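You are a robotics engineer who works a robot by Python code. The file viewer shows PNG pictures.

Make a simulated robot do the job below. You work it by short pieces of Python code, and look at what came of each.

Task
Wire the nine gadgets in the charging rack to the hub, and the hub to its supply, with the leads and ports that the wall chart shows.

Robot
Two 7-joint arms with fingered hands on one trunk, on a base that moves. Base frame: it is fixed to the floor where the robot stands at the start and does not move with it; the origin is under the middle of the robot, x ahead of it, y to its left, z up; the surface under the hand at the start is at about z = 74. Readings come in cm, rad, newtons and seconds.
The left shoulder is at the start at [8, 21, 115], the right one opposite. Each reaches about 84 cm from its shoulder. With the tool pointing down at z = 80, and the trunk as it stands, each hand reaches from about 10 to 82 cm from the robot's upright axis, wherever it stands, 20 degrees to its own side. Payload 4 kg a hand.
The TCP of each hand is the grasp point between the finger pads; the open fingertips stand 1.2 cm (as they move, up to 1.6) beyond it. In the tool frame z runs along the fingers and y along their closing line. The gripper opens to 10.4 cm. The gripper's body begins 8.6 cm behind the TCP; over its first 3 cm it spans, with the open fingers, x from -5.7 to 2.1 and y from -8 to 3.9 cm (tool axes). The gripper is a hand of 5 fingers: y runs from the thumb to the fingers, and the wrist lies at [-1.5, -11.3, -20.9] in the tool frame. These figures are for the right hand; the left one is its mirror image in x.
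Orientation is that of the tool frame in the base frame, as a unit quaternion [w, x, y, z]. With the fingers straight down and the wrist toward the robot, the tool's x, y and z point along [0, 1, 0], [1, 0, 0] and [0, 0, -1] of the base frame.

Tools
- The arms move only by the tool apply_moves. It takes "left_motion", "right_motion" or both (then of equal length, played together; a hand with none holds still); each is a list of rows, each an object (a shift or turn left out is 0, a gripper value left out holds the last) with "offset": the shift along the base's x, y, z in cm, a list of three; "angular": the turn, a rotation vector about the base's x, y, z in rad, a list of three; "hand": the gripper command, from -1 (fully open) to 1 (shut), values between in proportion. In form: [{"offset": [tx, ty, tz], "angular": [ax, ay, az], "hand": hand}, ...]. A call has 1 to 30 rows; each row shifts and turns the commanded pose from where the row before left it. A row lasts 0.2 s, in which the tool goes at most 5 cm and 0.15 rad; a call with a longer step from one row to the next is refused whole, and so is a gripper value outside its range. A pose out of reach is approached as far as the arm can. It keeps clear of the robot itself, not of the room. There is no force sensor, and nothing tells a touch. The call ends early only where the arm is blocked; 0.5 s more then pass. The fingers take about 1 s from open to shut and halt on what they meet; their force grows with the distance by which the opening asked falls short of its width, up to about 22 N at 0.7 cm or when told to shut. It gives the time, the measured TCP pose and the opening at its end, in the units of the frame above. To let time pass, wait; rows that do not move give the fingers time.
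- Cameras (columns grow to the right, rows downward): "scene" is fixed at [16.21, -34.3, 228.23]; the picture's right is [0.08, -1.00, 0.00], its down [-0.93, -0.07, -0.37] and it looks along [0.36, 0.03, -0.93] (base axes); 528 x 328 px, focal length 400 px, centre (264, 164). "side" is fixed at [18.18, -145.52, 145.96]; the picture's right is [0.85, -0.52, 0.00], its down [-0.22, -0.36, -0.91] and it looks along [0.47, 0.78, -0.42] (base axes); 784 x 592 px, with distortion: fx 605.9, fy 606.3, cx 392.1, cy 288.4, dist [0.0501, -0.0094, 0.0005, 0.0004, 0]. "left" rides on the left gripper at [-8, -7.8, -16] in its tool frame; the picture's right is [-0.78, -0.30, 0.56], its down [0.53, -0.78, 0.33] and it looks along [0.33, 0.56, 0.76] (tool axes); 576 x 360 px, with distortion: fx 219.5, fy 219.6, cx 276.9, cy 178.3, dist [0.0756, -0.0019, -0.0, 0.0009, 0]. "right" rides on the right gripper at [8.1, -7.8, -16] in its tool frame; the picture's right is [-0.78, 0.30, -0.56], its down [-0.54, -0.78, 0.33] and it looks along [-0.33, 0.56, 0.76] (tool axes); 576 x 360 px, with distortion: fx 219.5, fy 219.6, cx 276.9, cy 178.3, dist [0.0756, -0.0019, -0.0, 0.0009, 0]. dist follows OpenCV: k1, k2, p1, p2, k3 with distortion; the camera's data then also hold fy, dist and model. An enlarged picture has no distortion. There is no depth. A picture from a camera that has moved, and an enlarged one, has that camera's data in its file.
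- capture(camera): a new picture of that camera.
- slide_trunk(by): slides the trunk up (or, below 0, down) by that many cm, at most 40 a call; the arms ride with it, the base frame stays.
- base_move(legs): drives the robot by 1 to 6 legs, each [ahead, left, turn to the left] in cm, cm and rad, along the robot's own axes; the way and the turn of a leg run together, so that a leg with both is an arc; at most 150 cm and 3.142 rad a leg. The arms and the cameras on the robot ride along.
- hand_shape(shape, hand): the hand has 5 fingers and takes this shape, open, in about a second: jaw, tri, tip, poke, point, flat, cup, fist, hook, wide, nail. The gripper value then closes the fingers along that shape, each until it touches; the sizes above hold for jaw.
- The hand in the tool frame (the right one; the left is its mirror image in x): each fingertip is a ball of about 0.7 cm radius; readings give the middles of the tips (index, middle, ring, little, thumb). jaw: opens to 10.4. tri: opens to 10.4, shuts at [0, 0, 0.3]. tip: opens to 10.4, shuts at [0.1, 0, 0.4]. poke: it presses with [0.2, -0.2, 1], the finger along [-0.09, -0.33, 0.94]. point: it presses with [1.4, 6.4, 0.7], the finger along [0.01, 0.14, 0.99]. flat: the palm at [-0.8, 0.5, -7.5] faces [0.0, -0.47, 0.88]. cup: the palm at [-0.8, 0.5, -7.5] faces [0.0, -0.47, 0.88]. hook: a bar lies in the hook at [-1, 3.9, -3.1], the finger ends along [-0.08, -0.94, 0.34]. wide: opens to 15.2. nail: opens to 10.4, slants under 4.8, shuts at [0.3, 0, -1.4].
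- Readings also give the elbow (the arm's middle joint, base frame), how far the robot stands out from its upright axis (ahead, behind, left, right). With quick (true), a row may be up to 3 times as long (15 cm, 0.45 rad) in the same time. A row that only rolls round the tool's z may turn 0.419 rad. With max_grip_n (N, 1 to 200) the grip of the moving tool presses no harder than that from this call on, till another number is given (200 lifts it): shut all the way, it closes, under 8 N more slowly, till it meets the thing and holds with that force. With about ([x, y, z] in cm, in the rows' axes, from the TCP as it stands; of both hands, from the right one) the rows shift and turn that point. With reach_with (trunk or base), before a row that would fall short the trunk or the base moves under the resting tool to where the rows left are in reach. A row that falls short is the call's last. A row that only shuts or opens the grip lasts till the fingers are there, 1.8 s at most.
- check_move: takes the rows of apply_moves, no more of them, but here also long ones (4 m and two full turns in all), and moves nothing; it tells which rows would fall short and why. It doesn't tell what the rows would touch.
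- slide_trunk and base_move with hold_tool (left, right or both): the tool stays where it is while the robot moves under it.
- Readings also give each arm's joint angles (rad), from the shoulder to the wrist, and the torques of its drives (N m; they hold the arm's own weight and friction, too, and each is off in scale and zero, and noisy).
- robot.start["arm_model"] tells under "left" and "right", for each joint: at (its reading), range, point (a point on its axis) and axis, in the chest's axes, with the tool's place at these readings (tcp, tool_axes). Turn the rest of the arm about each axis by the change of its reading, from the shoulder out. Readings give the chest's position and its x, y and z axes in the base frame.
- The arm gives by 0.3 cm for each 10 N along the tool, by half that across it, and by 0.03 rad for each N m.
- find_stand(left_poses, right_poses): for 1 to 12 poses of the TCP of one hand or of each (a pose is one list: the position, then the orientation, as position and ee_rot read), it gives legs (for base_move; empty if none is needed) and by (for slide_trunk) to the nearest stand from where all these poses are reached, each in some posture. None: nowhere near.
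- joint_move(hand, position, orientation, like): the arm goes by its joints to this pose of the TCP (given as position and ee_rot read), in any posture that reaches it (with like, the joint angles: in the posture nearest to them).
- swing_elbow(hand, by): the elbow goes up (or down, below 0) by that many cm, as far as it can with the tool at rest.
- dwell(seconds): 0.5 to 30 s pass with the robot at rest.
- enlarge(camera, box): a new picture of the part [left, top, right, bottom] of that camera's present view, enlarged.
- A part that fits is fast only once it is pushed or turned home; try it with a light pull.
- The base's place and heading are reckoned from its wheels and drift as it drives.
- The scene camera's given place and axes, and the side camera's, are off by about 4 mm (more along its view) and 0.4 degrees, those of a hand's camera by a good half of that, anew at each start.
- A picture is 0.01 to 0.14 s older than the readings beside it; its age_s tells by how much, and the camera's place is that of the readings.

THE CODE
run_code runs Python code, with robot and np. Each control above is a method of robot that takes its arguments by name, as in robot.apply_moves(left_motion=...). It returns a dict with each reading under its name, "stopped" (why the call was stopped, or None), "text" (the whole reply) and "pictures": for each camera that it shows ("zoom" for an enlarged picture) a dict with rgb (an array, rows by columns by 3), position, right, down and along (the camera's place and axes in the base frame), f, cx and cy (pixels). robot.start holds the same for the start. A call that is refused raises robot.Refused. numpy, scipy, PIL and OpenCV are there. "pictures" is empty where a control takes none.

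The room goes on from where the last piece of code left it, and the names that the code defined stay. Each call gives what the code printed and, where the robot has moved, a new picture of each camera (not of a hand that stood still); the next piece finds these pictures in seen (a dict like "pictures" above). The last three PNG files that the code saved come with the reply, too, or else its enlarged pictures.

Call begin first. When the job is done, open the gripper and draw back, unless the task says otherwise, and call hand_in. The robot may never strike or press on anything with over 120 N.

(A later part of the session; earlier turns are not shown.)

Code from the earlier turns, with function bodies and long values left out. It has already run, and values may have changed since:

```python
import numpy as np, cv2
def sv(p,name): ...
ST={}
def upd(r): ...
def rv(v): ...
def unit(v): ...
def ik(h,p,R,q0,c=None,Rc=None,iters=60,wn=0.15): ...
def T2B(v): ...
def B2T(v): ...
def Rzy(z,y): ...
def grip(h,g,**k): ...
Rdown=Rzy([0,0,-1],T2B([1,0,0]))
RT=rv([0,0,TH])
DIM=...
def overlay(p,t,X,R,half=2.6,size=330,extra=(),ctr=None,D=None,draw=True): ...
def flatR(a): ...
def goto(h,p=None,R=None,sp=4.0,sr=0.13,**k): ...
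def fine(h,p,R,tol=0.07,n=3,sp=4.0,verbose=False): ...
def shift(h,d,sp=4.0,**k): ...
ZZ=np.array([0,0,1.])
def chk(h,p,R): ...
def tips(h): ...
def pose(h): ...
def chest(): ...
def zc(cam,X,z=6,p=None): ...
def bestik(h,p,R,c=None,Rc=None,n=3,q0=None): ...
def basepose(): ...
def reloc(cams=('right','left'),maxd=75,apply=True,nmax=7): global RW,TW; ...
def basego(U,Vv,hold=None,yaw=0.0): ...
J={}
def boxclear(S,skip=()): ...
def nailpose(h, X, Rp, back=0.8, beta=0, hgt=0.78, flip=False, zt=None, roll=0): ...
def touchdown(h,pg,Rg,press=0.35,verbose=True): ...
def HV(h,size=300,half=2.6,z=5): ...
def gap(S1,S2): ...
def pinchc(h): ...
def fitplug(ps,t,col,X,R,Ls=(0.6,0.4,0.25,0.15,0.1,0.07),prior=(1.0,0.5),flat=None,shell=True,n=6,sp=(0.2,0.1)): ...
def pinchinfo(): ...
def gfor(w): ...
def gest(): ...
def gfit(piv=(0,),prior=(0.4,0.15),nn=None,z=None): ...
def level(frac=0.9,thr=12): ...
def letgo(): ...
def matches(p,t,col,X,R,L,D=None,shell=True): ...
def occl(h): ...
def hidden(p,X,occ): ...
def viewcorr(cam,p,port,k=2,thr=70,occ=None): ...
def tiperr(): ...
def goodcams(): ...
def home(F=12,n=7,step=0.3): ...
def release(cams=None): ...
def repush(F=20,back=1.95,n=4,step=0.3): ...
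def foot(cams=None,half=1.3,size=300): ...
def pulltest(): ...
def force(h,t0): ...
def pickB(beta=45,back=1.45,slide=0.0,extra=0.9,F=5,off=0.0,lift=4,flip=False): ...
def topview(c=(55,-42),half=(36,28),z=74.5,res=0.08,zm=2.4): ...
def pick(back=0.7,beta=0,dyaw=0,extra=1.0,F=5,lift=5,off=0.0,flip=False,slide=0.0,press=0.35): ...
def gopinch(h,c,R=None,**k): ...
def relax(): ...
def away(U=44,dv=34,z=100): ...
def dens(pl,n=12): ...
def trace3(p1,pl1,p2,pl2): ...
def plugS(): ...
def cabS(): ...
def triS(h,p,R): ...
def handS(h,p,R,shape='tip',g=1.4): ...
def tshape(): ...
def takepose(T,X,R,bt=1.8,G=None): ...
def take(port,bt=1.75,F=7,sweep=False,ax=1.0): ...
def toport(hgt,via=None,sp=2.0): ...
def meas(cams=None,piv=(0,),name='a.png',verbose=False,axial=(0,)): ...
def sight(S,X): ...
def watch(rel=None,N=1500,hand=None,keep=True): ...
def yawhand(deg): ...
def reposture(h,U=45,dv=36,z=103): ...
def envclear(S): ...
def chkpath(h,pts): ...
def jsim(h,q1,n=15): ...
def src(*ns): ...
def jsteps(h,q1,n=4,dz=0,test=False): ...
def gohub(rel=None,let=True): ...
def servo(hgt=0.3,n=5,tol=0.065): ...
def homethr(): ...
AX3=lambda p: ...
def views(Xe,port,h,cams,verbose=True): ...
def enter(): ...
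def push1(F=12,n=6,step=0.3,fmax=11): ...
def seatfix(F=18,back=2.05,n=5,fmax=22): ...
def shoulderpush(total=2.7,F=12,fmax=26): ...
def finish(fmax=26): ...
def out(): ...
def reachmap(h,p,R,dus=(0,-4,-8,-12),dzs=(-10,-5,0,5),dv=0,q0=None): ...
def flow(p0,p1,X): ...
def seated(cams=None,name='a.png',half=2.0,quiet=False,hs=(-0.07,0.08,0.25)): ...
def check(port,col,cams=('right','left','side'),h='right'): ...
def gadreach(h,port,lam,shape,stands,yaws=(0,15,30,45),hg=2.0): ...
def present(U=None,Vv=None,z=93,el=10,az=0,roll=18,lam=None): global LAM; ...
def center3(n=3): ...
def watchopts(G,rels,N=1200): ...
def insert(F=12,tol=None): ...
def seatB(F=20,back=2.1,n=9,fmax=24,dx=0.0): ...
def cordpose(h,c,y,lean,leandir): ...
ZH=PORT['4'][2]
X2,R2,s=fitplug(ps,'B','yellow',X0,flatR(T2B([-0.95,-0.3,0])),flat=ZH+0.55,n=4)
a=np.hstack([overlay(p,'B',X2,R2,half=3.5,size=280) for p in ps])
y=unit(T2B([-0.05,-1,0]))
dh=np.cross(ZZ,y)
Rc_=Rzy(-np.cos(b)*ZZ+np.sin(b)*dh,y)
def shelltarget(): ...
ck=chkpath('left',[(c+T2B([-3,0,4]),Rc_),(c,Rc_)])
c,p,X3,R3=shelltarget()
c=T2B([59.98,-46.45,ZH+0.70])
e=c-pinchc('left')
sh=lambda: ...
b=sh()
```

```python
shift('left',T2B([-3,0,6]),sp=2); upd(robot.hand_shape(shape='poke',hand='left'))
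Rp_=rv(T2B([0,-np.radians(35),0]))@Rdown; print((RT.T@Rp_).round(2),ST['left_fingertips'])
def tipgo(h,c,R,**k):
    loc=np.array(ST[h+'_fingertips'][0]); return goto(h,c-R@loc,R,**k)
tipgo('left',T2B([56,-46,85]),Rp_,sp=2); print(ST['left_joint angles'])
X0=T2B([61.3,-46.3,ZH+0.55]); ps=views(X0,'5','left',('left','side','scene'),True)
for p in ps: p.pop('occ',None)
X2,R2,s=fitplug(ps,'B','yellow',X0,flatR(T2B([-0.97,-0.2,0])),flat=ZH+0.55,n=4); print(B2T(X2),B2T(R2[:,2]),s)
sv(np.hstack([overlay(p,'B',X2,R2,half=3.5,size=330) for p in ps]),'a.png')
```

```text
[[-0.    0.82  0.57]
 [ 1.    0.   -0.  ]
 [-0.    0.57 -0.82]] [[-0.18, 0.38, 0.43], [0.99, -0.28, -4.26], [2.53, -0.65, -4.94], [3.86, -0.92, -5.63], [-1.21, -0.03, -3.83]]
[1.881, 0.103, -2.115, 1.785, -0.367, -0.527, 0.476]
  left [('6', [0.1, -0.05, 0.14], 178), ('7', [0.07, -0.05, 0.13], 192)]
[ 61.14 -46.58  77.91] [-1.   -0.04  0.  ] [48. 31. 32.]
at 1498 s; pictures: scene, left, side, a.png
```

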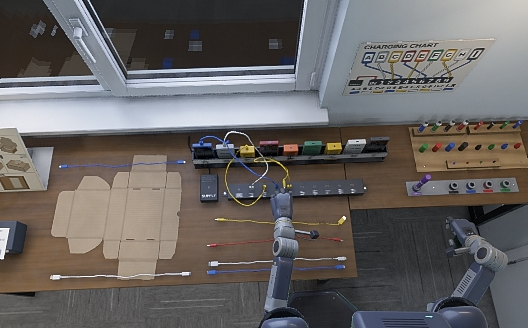

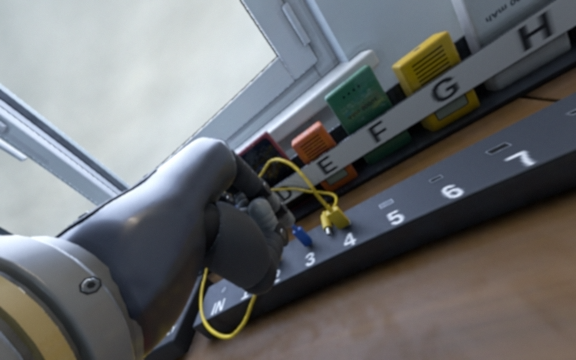

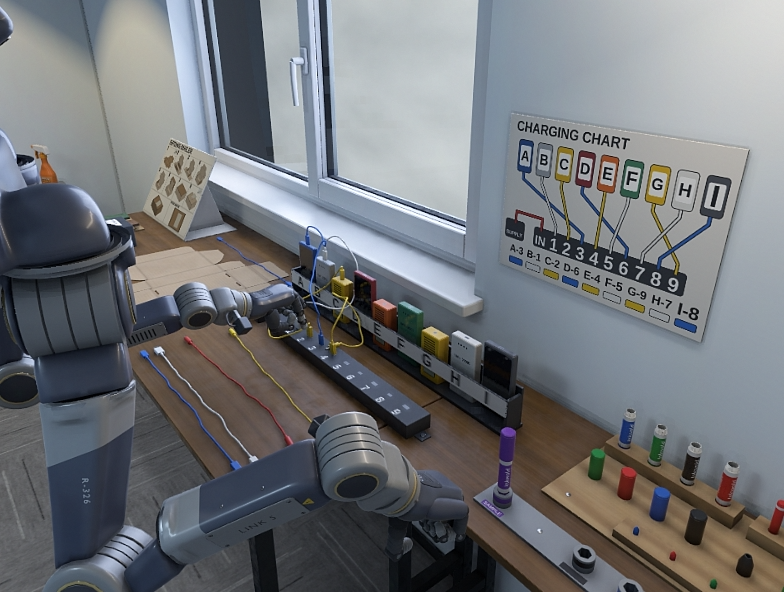

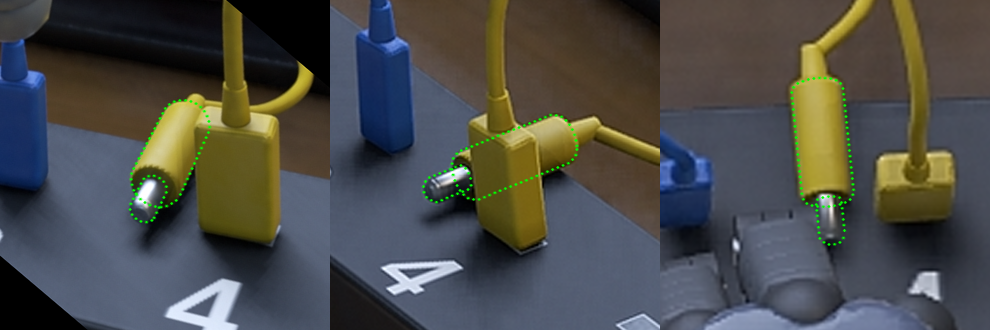

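```python
c=T2B([62.0,-46.55,79.16]); loc=np.array(ST['left_fingertips'][0])
ck=chkpath('left',[(c+T2B([-1.5,0,2])-Rp_@loc,Rp_),(c-Rp_@loc,Rp_),(c+T2B([-3,0,0])-Rp_@loc,Rp_)]); print(ck)
if ck.startswith('every'):
    tipgo('left',c+T2B([-2.5,0,2.5]),Rp_,sp=1.2); tipgo('left',c+T2B([0,0,0.6]),Rp_,sp=0.6); print(B2T(tips('left')[0]),ST['left_joint angles'])
    ps=views(c,'5','left',('left','side','scene'),True)
    sv(np.hstack([overlay(p,'B',X2,R2,half=2.5,size=380,ctr=c,extra=[c+[0,0,0.6],c-[0,0,0.7]]) for p in ps]),'a.png')
```

```text
every row is in reach
goto err left [ 1.23  0.1  -0.57] [-0.  0. -0.] ['left hand out of reach, approached as far as the arm can: row 5 (row 5: joint 1 at its end (1 is at the shoulder); short by 0.7 cm and 0.0 rad)']
[ 60.77 -46.5   80.33] [1.852, -0.468, -1.543, 1.489, 0.384, -0.351, -0.908]
  left [('5', [0.06, 0.0, 0.08], 176), ('6', [0.07, -0.01, 0.09], 181), ('7', [0.05, -0.03, 0.1], 227)]
at 1501 s; pictures: scene, left, side, a.png
```

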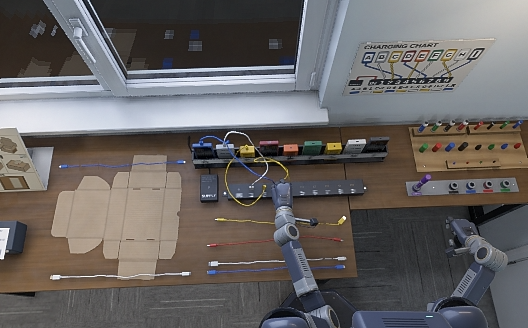

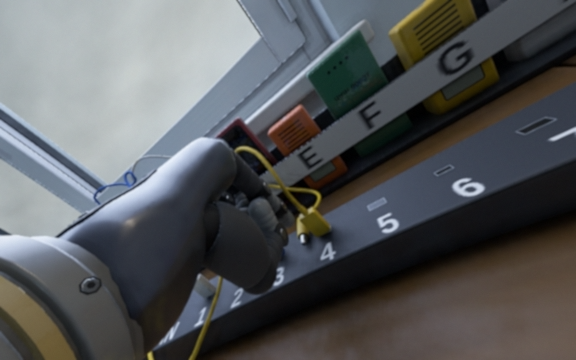

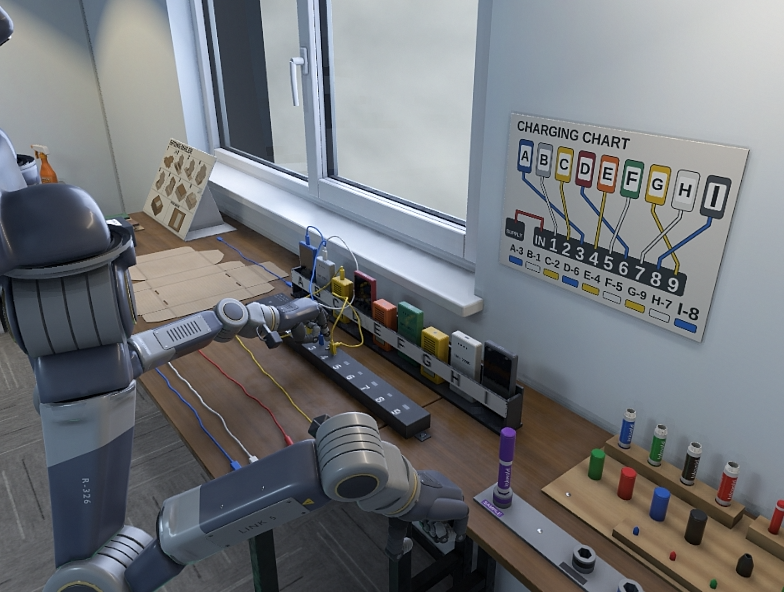

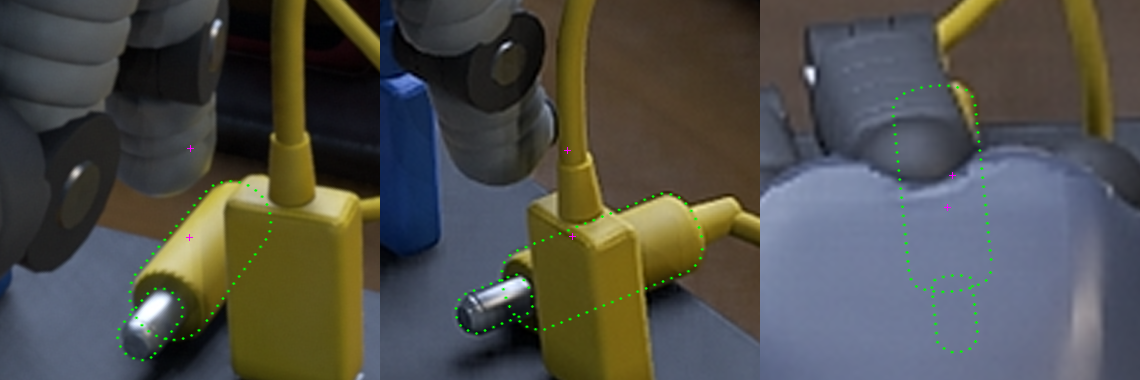

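```python
shift('left',T2B([-4,0,3]),sp=1); shift('left',T2B([-4,2,8]),sp=2); print(B2T(pose('left')[0]),ST['left_joint angles'],B2T(ST['left_elbow']))
for pit,yw in((35,-20),(25,-20),(20,-10),(25,-30)):
    R=rv([0,0,np.radians(yw)])@rv(T2B([0,-np.radians(pit),0]))@Rdown; q,e,m,pts=ik('left',c-R@loc,R,[1.0,1.0,-1.5,1.6,0.8,-0.8,0.3]); print(pit,yw,q.round(2),round(e,2),round(m,2),B2T(pts[3]))
Rp_=rv([0,0,np.radians(-20)])@rv(T2B([0,-np.radians(25),0]))@Rdown
q1,e,m,pts=ik('left',T2B([53,-42,94]),Rp_,[1.0,1.0,-1.5,1.6,0.8,-0.8,0.3]); print(q1.round(2),e,m); jsteps('left',q1,6,test=True)
```

```text
[ 52.67 -44.45  91.58] [1.555, -0.634, -1.232, 2.035, 0.213, -0.721, -0.852] [  6.08 -59.02  95.02]
35 -20 [ 1.02  0.57 -1.53  1.34  0.39 -0.15  0.2 ] 0.0 0.85 [ 14.94 -25.66  93.43]
25 -20 [ 0.91  0.63 -1.43  1.37  0.48 -0.41  0.16] 0.0 0.96 [ 17.33 -25.29  94.4 ]
20 -10 [ 0.79  0.58 -1.31  1.41  0.15 -0.64  0.5 ] 0.0 1.08 [ 18.14 -27.54  93.43]
25 -30 [ 0.92  0.81 -1.58  1.29  1.11 -0.3  -0.3 ] 0.0 0.95 [ 19.69 -21.75  98.15]
[ 1.31  0.77 -1.5   1.97  0.66 -0.83  0.17] 2.3763801481430402e-14 0.5549107868013705
0.17 [ 53.01 -43.64  92.38] low 90.6 {'hub': 14.39, 'table': 16.5, 'E': 19.81, 'D': 20.04} gapother 40.5
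0.33 [ 53.45 -43.46  93.02] low 91.2 {'hub': 14.82, 'table': 17.13, 'E': 19.68, 'D': 19.74} gapother 42.0
0.5 [ 53.61 -43.43  93.46] low 91.7 {'hub': 15.19, 'table': 17.58, 'D': 19.68, 'E': 19.69} gapother 43.4
0.67 [ 53.53 -43.31  93.69] low 91.9 {'hub': 15.49, 'table': 17.86, 'D': 19.8, 'E': 19.85} gapother 44.7
0.83 [ 53.28 -42.88  93.81] low 92.1 {'hub': 15.78, 'table': 18.06, 'D': 20.03, 'E': 20.12} gapother 45.9
1.0 [ 53. -42.  94.] low 92.4 {'hub': 16.16, 'table': 18.33, 'D': 20.32, 'E': 20.54} gapother 47.0
at 1504 s; pictures: scene, left, side
```

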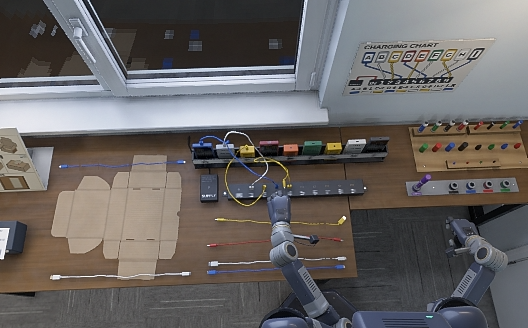

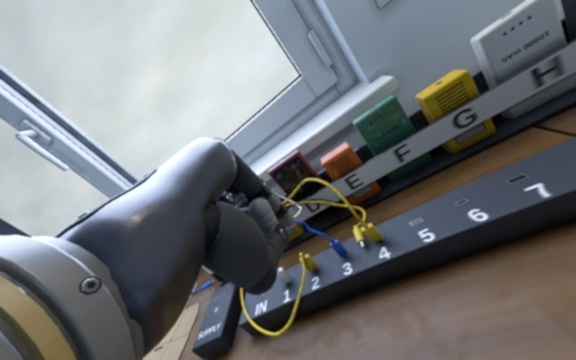

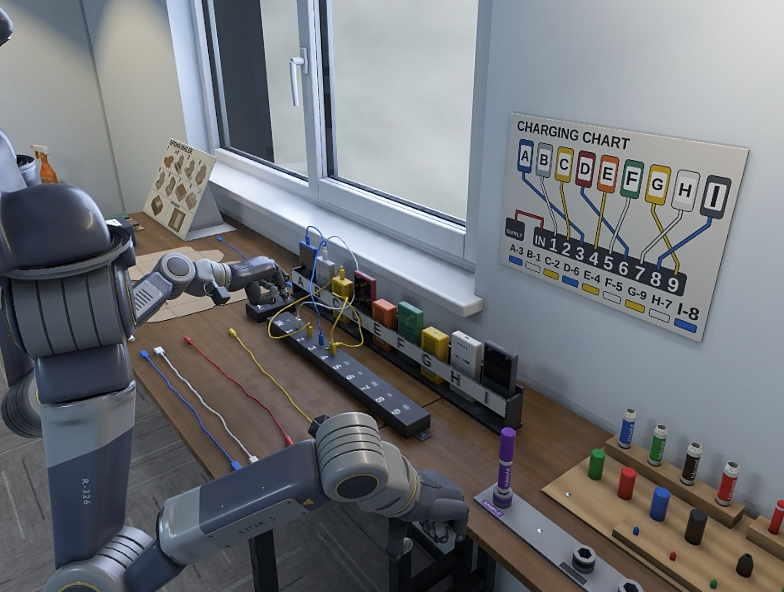

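```python
Rp_=rv([0,0,np.radians(-15)])@rv(T2B([0,-np.radians(33),0]))@Rdown
q1,e,m,pts=ik('left',T2B([54,-44,92]),Rp_,[1.0,1.0,-1.5,1.6,0.8,-0.8,0.3]); print(q1.round(2),e,m)
if jsteps('left',q1,3):
    ck=chkpath('left',[(c+T2B([-3,0,3])-Rp_@loc,Rp_),(c-Rp_@loc,Rp_),(c+T2B([-3,0,0])-Rp_@loc,Rp_)]); print(ck)
    if ck.startswith('every'):
        tipgo('left',c+T2B([-3,0,3]),Rp_,sp=1.5); tipgo('left',c+T2B([0,0,0.6]),Rp_,sp=0.6); print(B2T(tips('left')[0]),ST['left_joint angles'])
        ps=views(c,'5','left',('left','side'),True)
        sv(np.hstack([overlay(p,'B',X2,R2,half=2.5,size=450,ctr=c,extra=[c+[0,0,0.6],c-[0,0,0.7]]) for p in ps]),'a.png')
```

```text
[ 1.39  0.62 -1.69  1.95  0.28 -0.63  0.38] 4.359661627173237e-14 0.4766666526332064
0.33 [ 54.17 -43.82  93.69] low 91.8 {'hub': 15.19, 'table': 17.77, 'D': 19.18, 'E': 19.27} gapother 40.7
   -> [1.415, -0.176, -1.323, 2.018, 0.209, -0.684, -0.375]
0.67 [ 54.63 -44.59  93.8 ] low 92.0 {'hub': 15.18, 'table': 17.9, 'D': 18.78, 'E': 18.82} gapother 41.9
   -> [1.478, 0.188, -1.546, 1.991, 0.279, -0.672, -0.07]
1.0 [ 54. -44.  92.] low 90.3 {'hub': 13.76, 'table': 16.18, 'E': 18.66, 'rack': 19.0} gapother 43.6
   -> [1.414, 0.602, -1.693, 1.963, 0.281, -0.635, 0.349]
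every row is in reach
[ 61.99 -46.73  79.86] [0.995, 0.475, -1.426, 1.412, 0.129, -0.29, 0.365]
  left [('5', [0.09, -0.04, 0.13], 181), ('6', [0.09, -0.04, 0.15], 197), ('7', [0.07, -0.06, 0.16], 202)]
at 1513 s; pictures: scene, left, side, a.png
```

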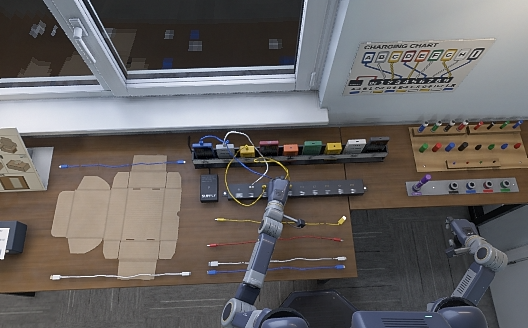

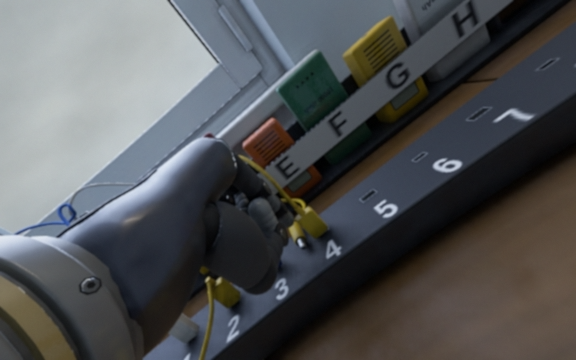

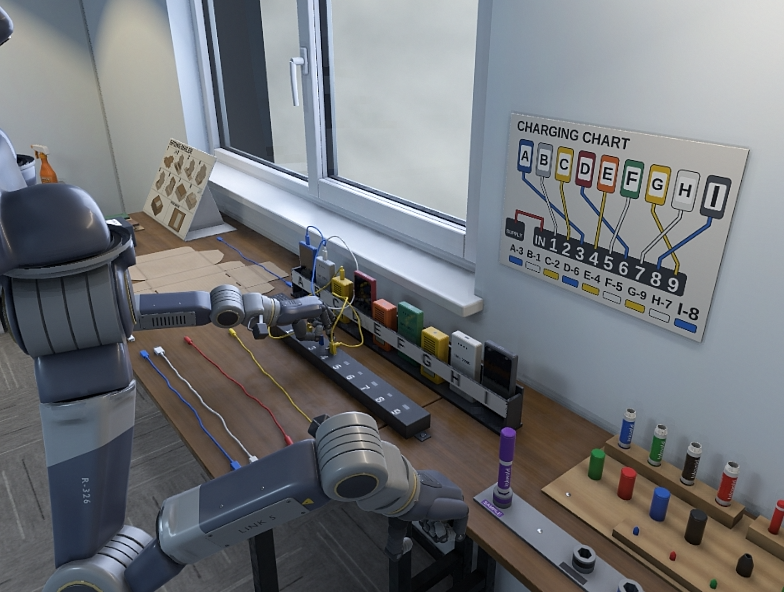

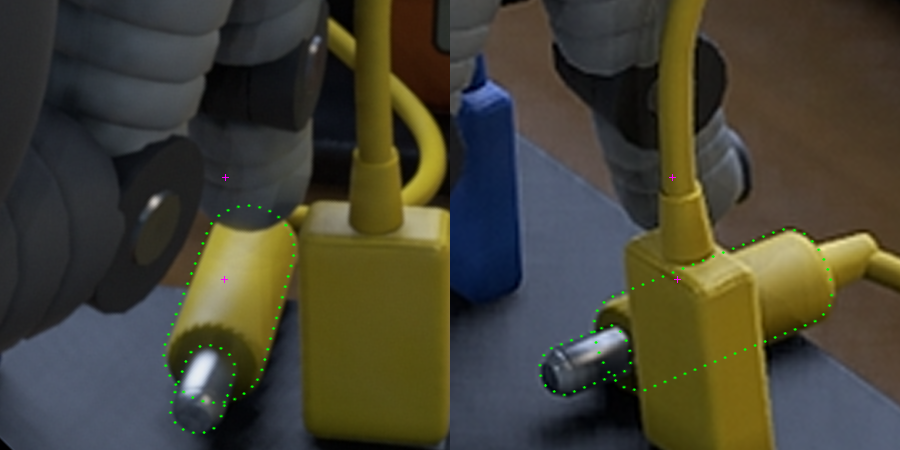

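```python
shift('left',T2B([0.1,0.27,-0.3]),sp=0.2); t0=np.array(ST['left_joint torques']); shift('left',[0,0,-0.52],sp=0.15); print(force('left',t0),B2T(tips('left')[0]))
sh=lambda:np.hstack([overlay(zc(k,c,4 if k=='left' else 6),'B',X2,R2,half=3,size=380,ctr=c-T2B([1,0,0.5]),draw=False) for k in('left','side')])
a=sh(); shift('left',T2B([-2.2,0.1,0]),sp=0.3); b=sh(); sv(np.vstack([a,b]),'a.png'); print(B2T(tips('left')[0]))
```

```text
[-5.3  0.7  1.1] [ 62.21 -46.46  78.91]
[ 59.72 -46.27  78.86]
at 1517 s; pictures: scene, left, side, a.png
```

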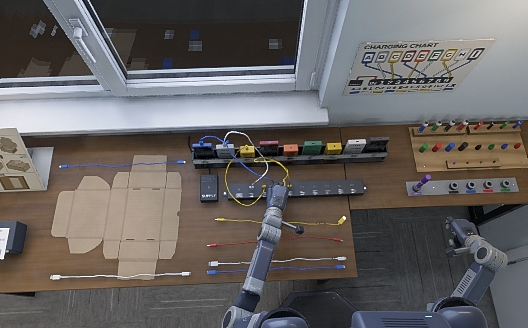

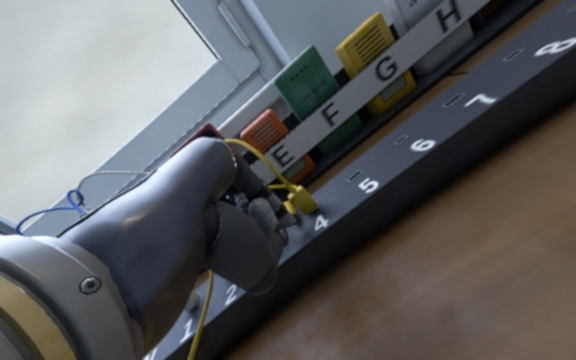

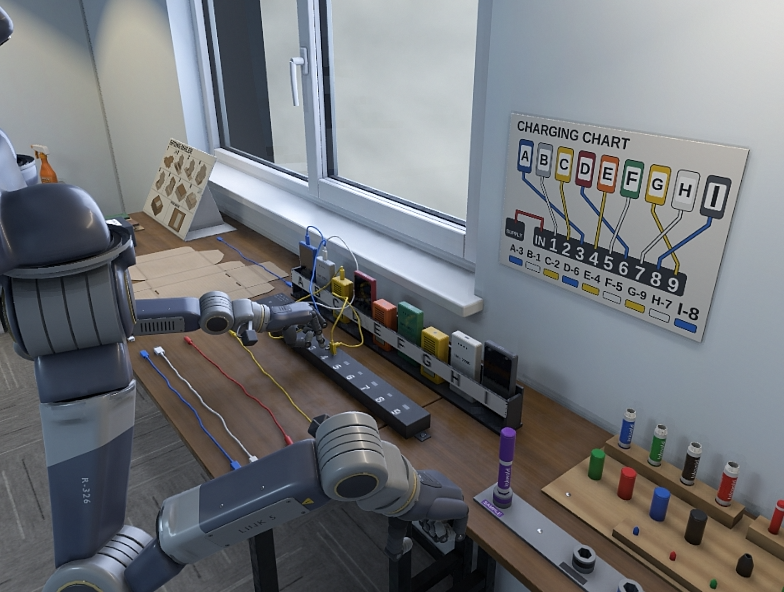

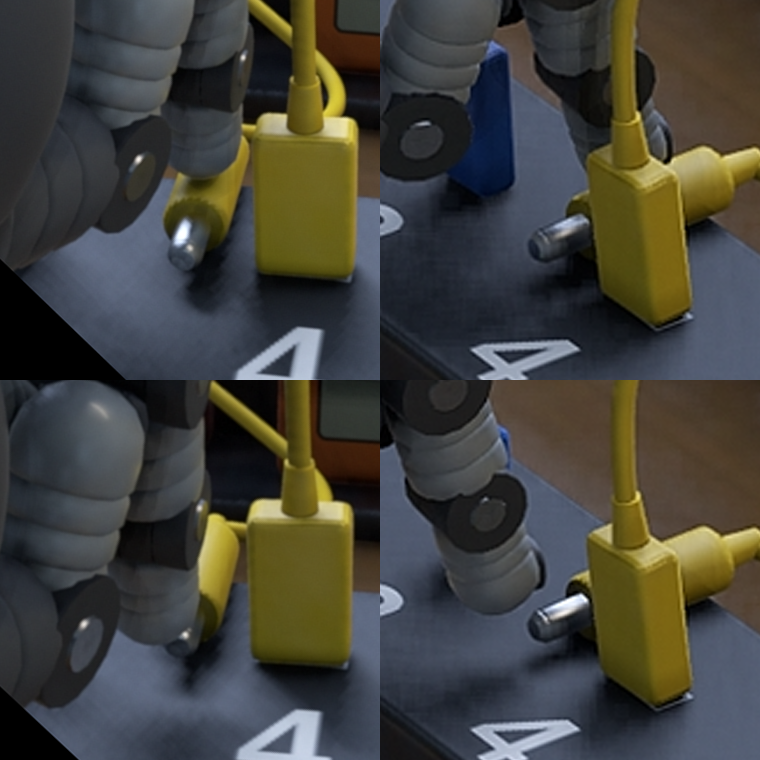

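```python
shift('left',[0,0,0.7],sp=0.4); shift('left',T2B([62.3,-46.42,79.4])-tips('left')[0],sp=0.5); t0=np.array(ST['left_joint torques'])
for i in range(5):
    shift('left',[0,0,-0.2],sp=0.1); f=force('left',t0); print(f,B2T(tips('left')[0]),ST['left_fingertips'][0])
    if f[2]<-3.5 and i>=2: break
a=sh(); shift('left',T2B([-1.2,0,0]),sp=0.25); print(force('left',t0),B2T(tips('left')[0])); b=sh(); sv(np.vstack([a,b]),'a.png')
```

```text
[-2.1 -0.1  0.2] [ 62.33 -46.4   79.25] [-0.16, 0.08, 0.33]
[-6.2  0.5  1.2] [ 62.29 -46.33  79.04] [-0.16, 0.08, 0.33]
[-2.  -0.6 -1.4] [ 62.29 -46.22  78.79] [-0.16, 0.08, 0.33]
[-6.7  0.3 -2.3] [ 62.21 -46.39  78.72] [-0.16, 0.08, 0.33]
[-6.5 -0.2 -4.5] [ 62.24 -46.4   78.68] [-0.16, 0.08, 0.33]
[-5.6  0.4 -4.9] [ 61.16 -46.38  78.78]
at 1524 s; pictures: scene, left, side, a.png
```

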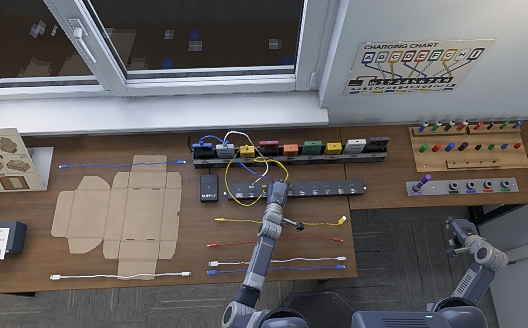

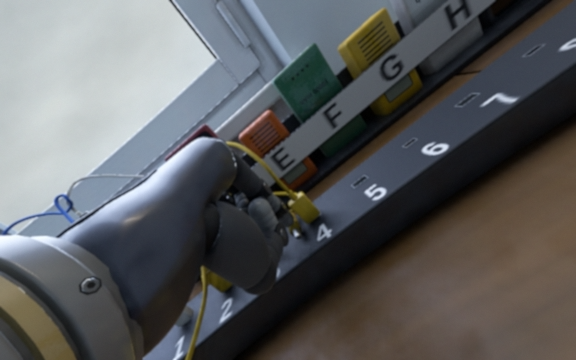

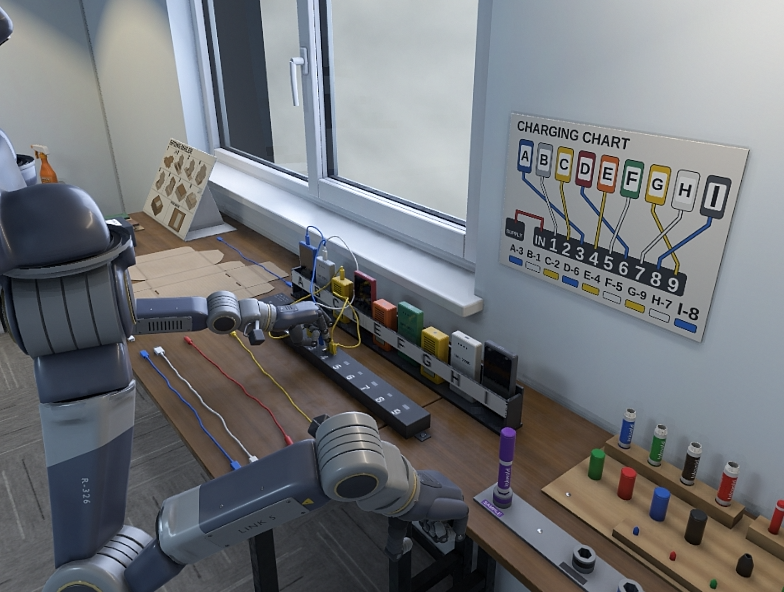

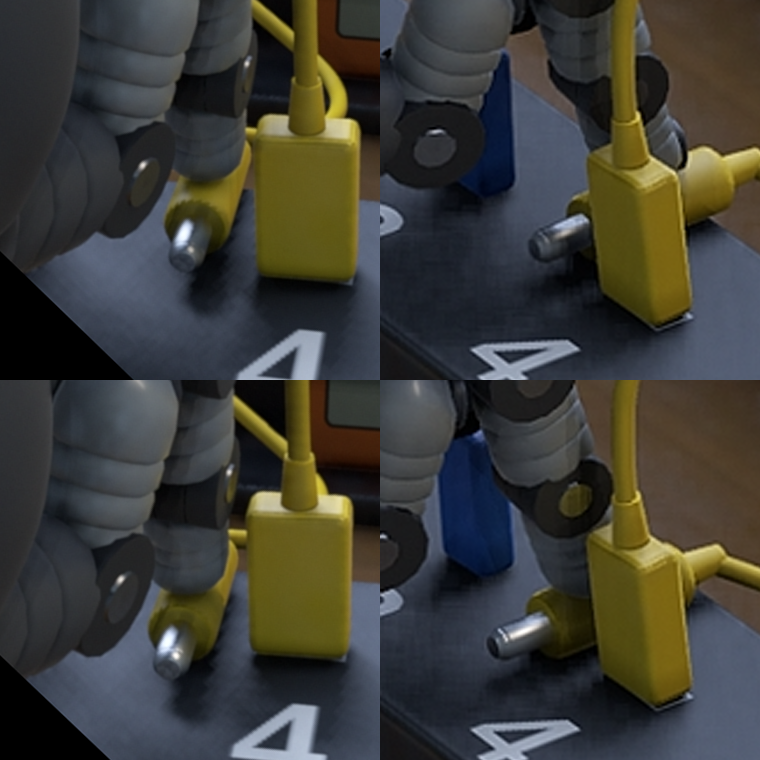

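```python
shift('left',T2B([-1.0,0.05,0]),sp=0.25); a=sh(); shift('left',T2B([-0.85,0.05,0]),sp=0.25); shift('left',T2B([0,0,1.2]),sp=0.3); b=sh(); shift('left',T2B([-3,0,4]),sp=1.5)
X0=T2B([58.4,-46.4,ZH+0.55]); ps=views(X0,'5','left',('left','side','scene'),True)
for p in ps: p.pop('occ',None)
X2,R2,s=fitplug(ps,'B','yellow',X0,flatR(T2B([-1,0,0])),flat=ZH+0.55,n=4); print(B2T(X2),B2T(R2[:,2]),s)
sv(np.vstack([a,b,np.hstack([overlay(p,'B',X2,R2,half=3.5,size=380) for p in ps[:2]])]),'a.png')
c_,Rc=chest(); u,v,_=basepose()
for G in('left','right'):
    pg,Rg=nailpose(G,X2,R2,back=0.65,beta=12,zt=ZH); print(G,boxclear(handS(G,pg,Rg,'nail',1.7),skip=('hub',)),round(gap(handS(G,pg,Rg,'nail',1.7),plugS()),2))
    for U,Vv in((0.4,-62),(1,-52),(1,-42),(5,-35)):
        sc,q,pts=bestik(G,pg,Rg,c_+T2B([U-u,Vv-v,0]),Rc,n=3); print('  ',U,Vv,round(sc,2),q.round(2))
```

```text
left [('6', [0.1, 0.02, 0.14], 188), ('7', [0.13, 0.04, 0.15], 200), ('8', [0.13, 0.05, 0.12], 195)]
[ 59.31 -46.55  77.91] [-1.   -0.02  0.  ] [60. 22. 23.]
left {'table': 3.27, 'F': 9.18, 'E': 10.19, 'rack': 11.27} -0.26
   0.4 -62 0.44 [-0.5   0.77  0.3   0.79 -0.88 -1.56  1.95]
   1 -52 0.41 [-0.62  0.94  0.27  0.48 -0.87 -1.6   2.2 ]
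   1 -42 -18.22 [-0.7   1.33  0.05  0.05 -0.66 -1.48  2.52]
   5 -35 -29.58 [-0.84  1.43 -0.02  0.05 -0.53 -1.49  2.64]
right {'table': 3.27, 'D': 9.19, 'C': 10.62, 'rack': 11.13} -0.34
   0.4 -62 -54.84 [-1.12  1.48 -0.89  0.05  0.4  -1.32  2.4 ]
   1 -52 -25.98 [-0.82  1.31 -0.86  0.05  0.29 -1.38  2.41]
   1 -42 0.33 [-0.45  0.9  -0.29  0.57 -0.41 -1.68  2.25]
   5 -35 0.23 [-0.33  0.61 -0.24  1.04 -0.53 -1.77  2.07]
at 1529 s; pictures: scene, left, side, a.png
```

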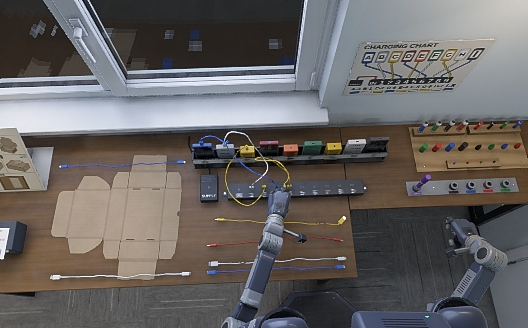

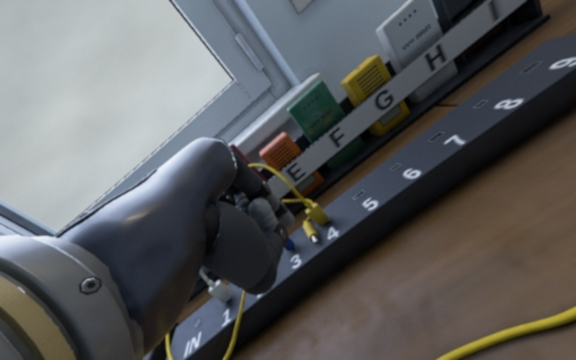

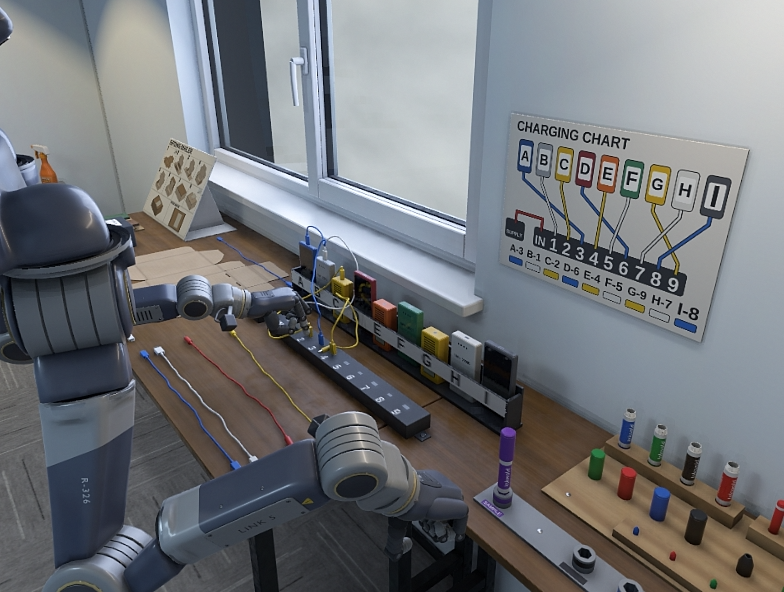

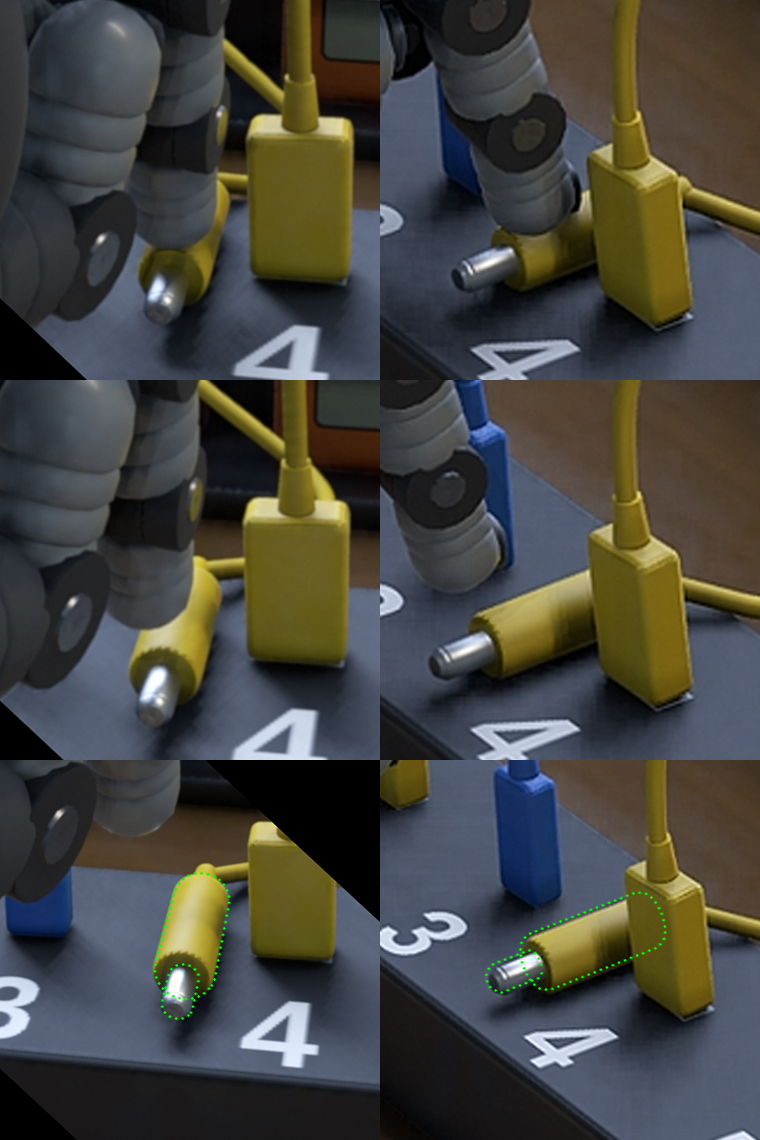

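```python
c=X2+T2B([1.15,0.15,0]); c[2]=79.4; tipgo('left',c+T2B([-1,0,1.5]),Rp_,sp=1); shift('left',c-tips('left')[0],sp=0.4); t0=np.array(ST['left_joint torques'])
for i in range(6):
    shift('left',[0,0,-0.2],sp=0.1); f=force('left',t0)
    if f[2]<-3.5 and i>=2: break
print(i,f,B2T(tips('left')[0])); shift('left',T2B([-1.3,0.1,0]),sp=0.25); shift('left',T2B([0,0,1.2]),sp=0.3); shift('left',T2B([-3,0,4]),sp=1.5)
X0=T2B([58.4,-46.4,ZH+0.55]); ps=views(X0,'5','left',('left','side','scene'),True)
for p in ps: p.pop('occ',None)
X2,R2,s=fitplug(ps,'B','yellow',X0,flatR(T2B([-1,0,0])),flat=ZH+0.55,n=4); print(B2T(X2),B2T(R2[:,2]),s)
sv(np.hstack([overlay(p,'B',X2,R2,half=3.5,size=380) for p in ps[:2]]),'a.png')
pg,Rg=nailpose('left',X2,R2,back=0.65,beta=12,zt=ZH); print(round(gap(handS('left',pg,Rg,'nail',1.7),plugS()),2))
shift('left',T2B([-4,0,10]),sp=3); upd(robot.hand_shape(shape='nail',hand='left'))
print(chkpath('left',[(T2B([52,-46,96]),rv([0,0,0.7])@Rdown),(pg+T2B([-3,0,12]),Rg),(pg,Rg)]))
```

```text
4 [-3.9 -0.9 -4.5] [ 60.61 -46.32  78.67]
  left [('6', [0.04, 0.04, 0.04], 199), ('7', [0.05, 0.02, 0.05], 190), ('8', [0.03, -0.0, 0.04], 194)]
[ 58.39 -46.99  77.91] [-1.   -0.05  0.  ] [63. 68.  6.]
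0.71
every row is in reach
at 1543 s; pictures: scene, left, side, a.png
```

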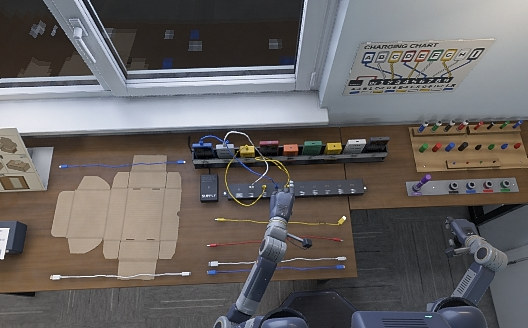

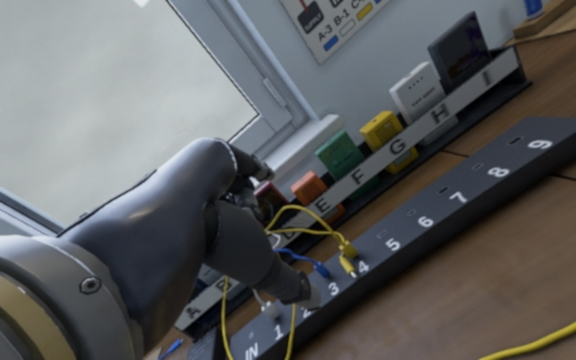

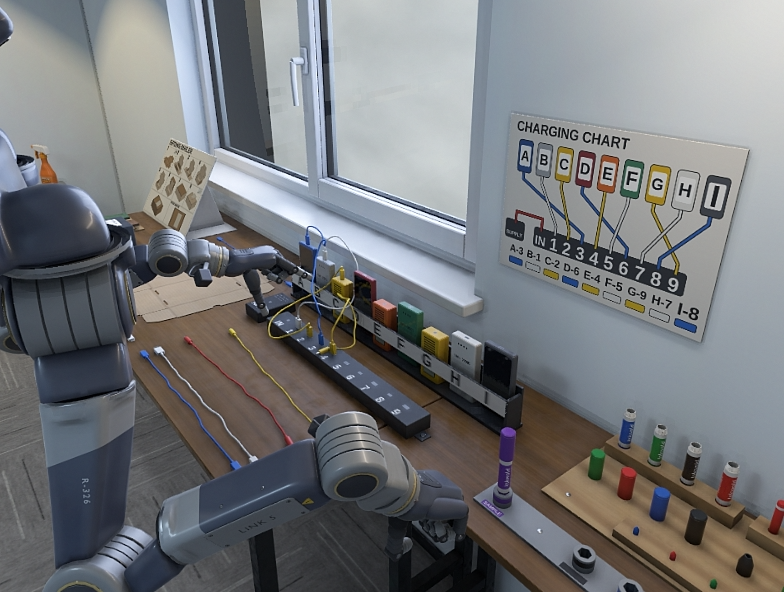

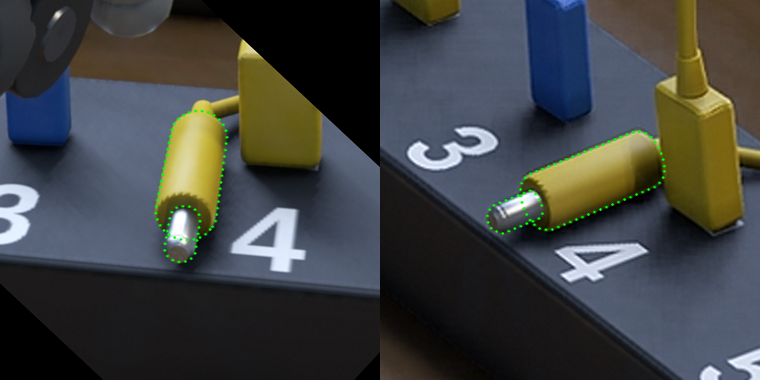

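```python
def pick(back=0.7,beta=0,dyaw=0,extra=1.0,F=5,lift=5,off=0.0,flip=False,slide=0.0,press=0.35,skip=(),lv=(0,0)):
    G,t=J['G'],J['t']; X,R=J['X'],J['R']
    if ST[G+'_shape']!='nail': upd(robot.hand_shape(shape='nail',hand=G))
    w=DIM[t]['w']+extra; grip(G,gfor(w))
    pg,Rg=nailpose(G,X,rv([0,0,dyaw])@R,back=0,beta=beta,zt=J.get('zt'),flip=flip); pg=pg+Rg[:,1]*off-R[:,2]*back; sl=R[:,2]*slide
    bc=boxclear(handS(G,pg,Rg,'nail',w/2+.7),skip=('table','table2')+skip); print('clear',bc)
    if min(bc.values())<0.1: print('TOO TIGHT'); return None
    up=np.array([0,0,6.])+T2B([lv[0],lv[1],0]); c=chkpath(G,[(pg+up,Rg),(pg,Rg)])
    if not c.startswith('every'): print(c); return None
    goto(G,pg+up,Rg); c=chk(G,pg,Rg)
    if not c.startswith('every'): print(c); return None
    fine(G,pg+sl+[0,0,1.6],Rg,n=1,sp=2)
    q=zc(G,X,4); X3,R3,s=fitplug([q],t,J['col'],X,R,prior=(0.3,0.1),flat=X[2],n=2,sp=(0.1,0.03)); d=X3-X; print('corr',B2T(d),s)
    im=overlay(q,t,X3,R3,half=3.2,size=280,extra=tips(G))
    if s[0]>25 and np.linalg.norm(d)<0.6: pg=pg+d*0.8
    else: print('weak recheck'); d=d*0
    if slide:
        fine(G,pg+sl+[0,0,0.1],Rg,n=1,sp=0.6); goto(G,pg+[0,0,0.1],Rg,sp=0.5); shift(G,pg-pose(G)[0]-[0,0,press],sp=0.45)
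    else: touchdown(G,pg,Rg,press=press)
    grip(G,1.0,max_grip_n=F); upd(robot.dwell(seconds=0.5))
    shift(G,[0,0,2.4],sp=0.8); shift(G,T2B([lv[0],lv[1],lift-2.4]),sp=1.2); print('opening',ST[G+'_opening'],ST[G+'_fingertips'][0],ST[G+'_fingertips'][4])
    J['GX']=Rg.T@(X+d-pg+[0,0,0.15]); J['GR']=Rg.T@R
    return np.hstack([im,HV(G,280)])
grip('left',gfor(2.0)); goto('left',T2B([52,-46,96]),rv([0,0,0.7])@Rdown); goto('left',pg+T2B([-3,0,12]),Rg); print(ST['left_joint angles'])
J.clear(); J.update(G='left',t='B',col='yellow',X=X2,R=R2,zt=ZH)
a=pick(back=0.7,beta=12,extra=0.9,skip=('hub',),lv=(-2,0)); print(ST['left_joint angles'])
if a is not None: sv(a,'a.png')
```

```text
[0.201, 1.215, -1.421, 1.22, 0.656, -2.025, 2.541]
clear {'F': 9.74, 'E': 10.71, 'rack': 12.11, 'rackback': 13.14}
corr [0.24 0.18 0.  ] [71.]
down [ 0.08  0.15 -0.31] [3.82, 4.05] [0.0, 11.12, 1.72, 0.94, 0.0, -0.49, -0.14]
opening 0.61 [-0.41, 0.96, -1.43] [-0.34, -1.35, -1.43]
[0.166, 1.112, -1.48, 1.052, 0.597, -1.84, 2.545]
at 1560 s; pictures: scene, left, side, a.png
```

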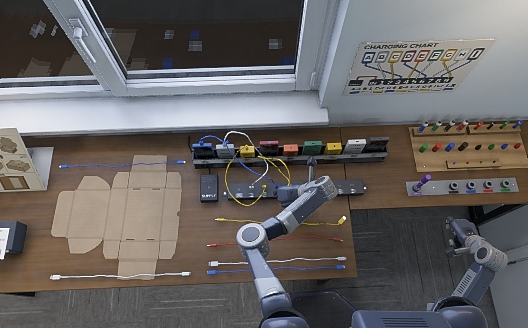

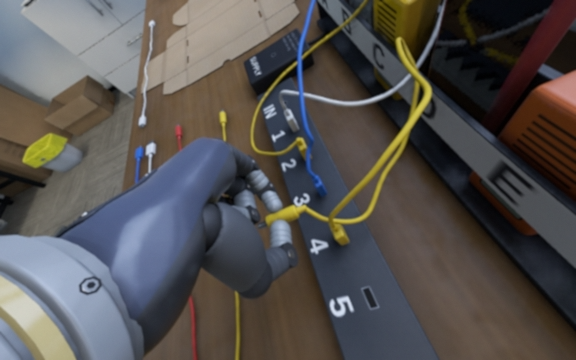

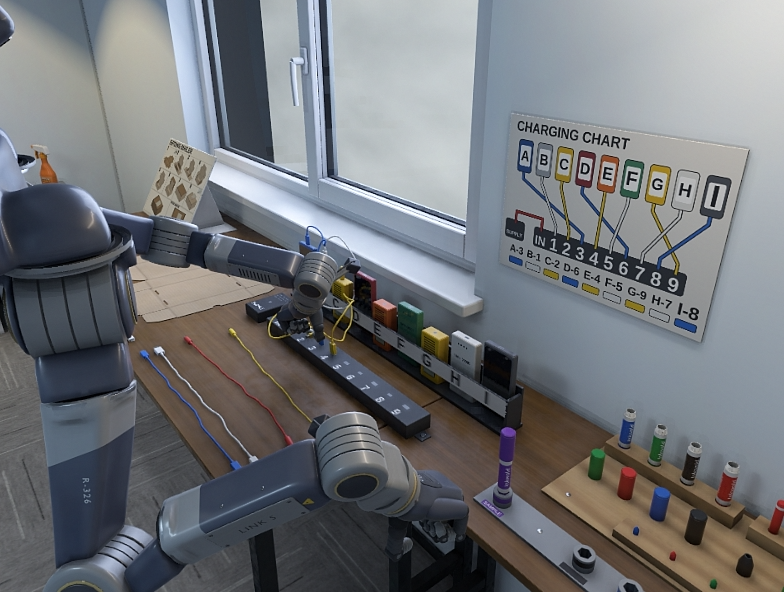

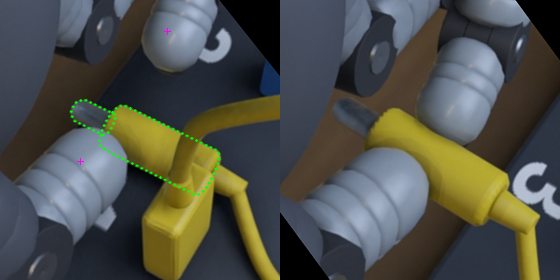

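```python
p0,R0=pose('left'); goto('left',p0+T2B([-2.5,0,4]),rv([0,0,-0.6])@R0,sp=1,sr=0.08); goto('left',T2B([52,-46,90]),Rdown,sp=1,sr=0.08); print(ST['left_joint angles'],ST['left_opening'])
goto('right',T2B([44,-96,102]),Rdown); print(ST['right_joint angles'])
gadreach('right','E',8,'tri',[(5.5,-33),(1,-33),(1,-40)],yaws=(0,15))
basego(5.5,-35,hold='left') if False else None
sv(zc('scene',T2B([62,-44,82]),5),'a.png')
```

```text
[0.791, 1.464, -1.796, 1.845, 0.778, -1.119, 1.276] 0.61
[1.267, 0.908, -0.806, 2.059, 0.909, -1.822, 0.204]
yaw 0 {'rackback': 1.48, 'F': 2.05, 'D': 3.34, 'sill': 4.08} plugs 12.0 [0.78, 0.72, 0.68]
yaw 15 {'rackback': 1.48, 'F': 1.89, 'D': 3.84, 'rack': 4.18} plugs 12.0 [0.68, 0.77, 0.7]
at 1567 s; pictures: scene, right, left, side, a.png
```

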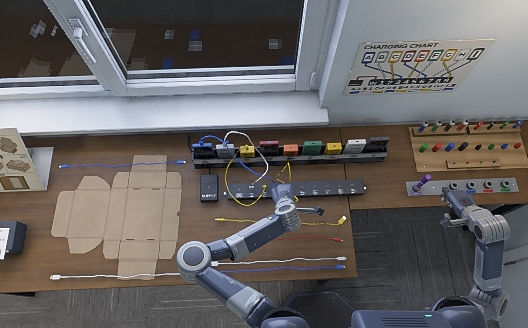

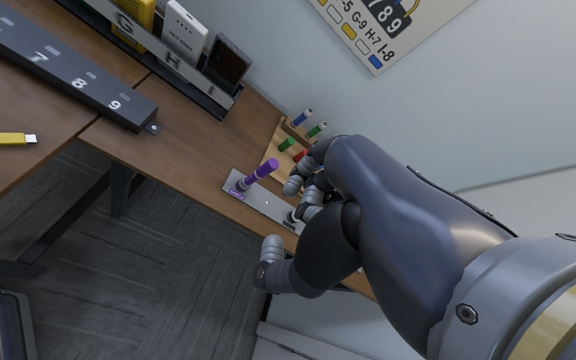

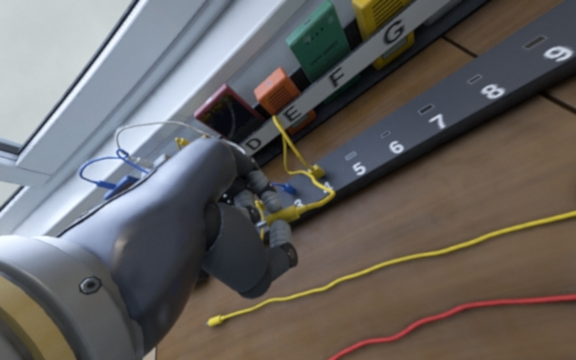

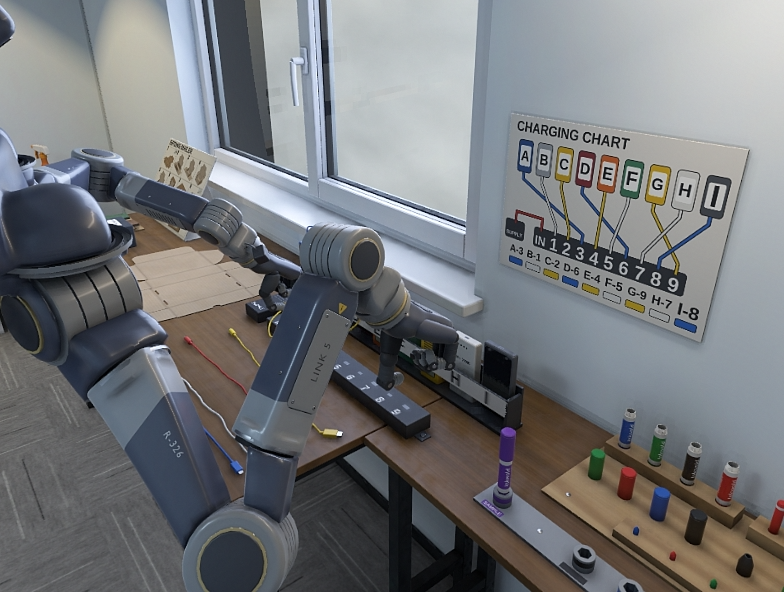

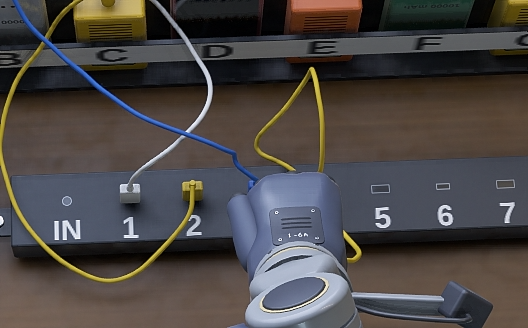

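```python
basego(4,-36,hold='left'); reloc(); print(ST['left_opening'],ST['left_joint angles'])
b=present(lam=8)
if b is not None:
    c=level(); sv(np.vstack([b,c]) if c is not None else b,'a.png')
```

```text
base [  4.7  -36.03   0.01] None
reloc [0.05 0.34] 0.22 [('r5', 0.04), ('r6', 0.04), ('r7', 0.03), ('r9', 0.03), ('rE', 0.07), ('rF', 0.04), ('rH', 0.0), ('l5', 0.07), ('l6', 0.1), ('l7', 0.07), ('l8', 0.05), ('l9', 0.06), ('lD', 0.06), ('lF', 0.04)]
0.61 [-0.07, 1.393, -1.67, 1.484, 0.752, -1.471, 1.635]
open 0.62 T [1.152, 0.695, -0.929, 1.772, 1.384, -1.656, 1.81]
gfit [53. 47.] [ 53.39 -35.84  93.3 ] axis [-0.03  0.99  0.12] pinch at [ 0.08  0.18 -0.63] off [ 0.11 -0.16]
gfit [58. 24.] [ 53.48 -36.07  93.13] axis [-0.    0.99 -0.14] pinch at [ 0.16  0.02 -0.47] off [ 0.22 -0.25]
at 1584 s; pictures: scene, right, left, side, a.png
```

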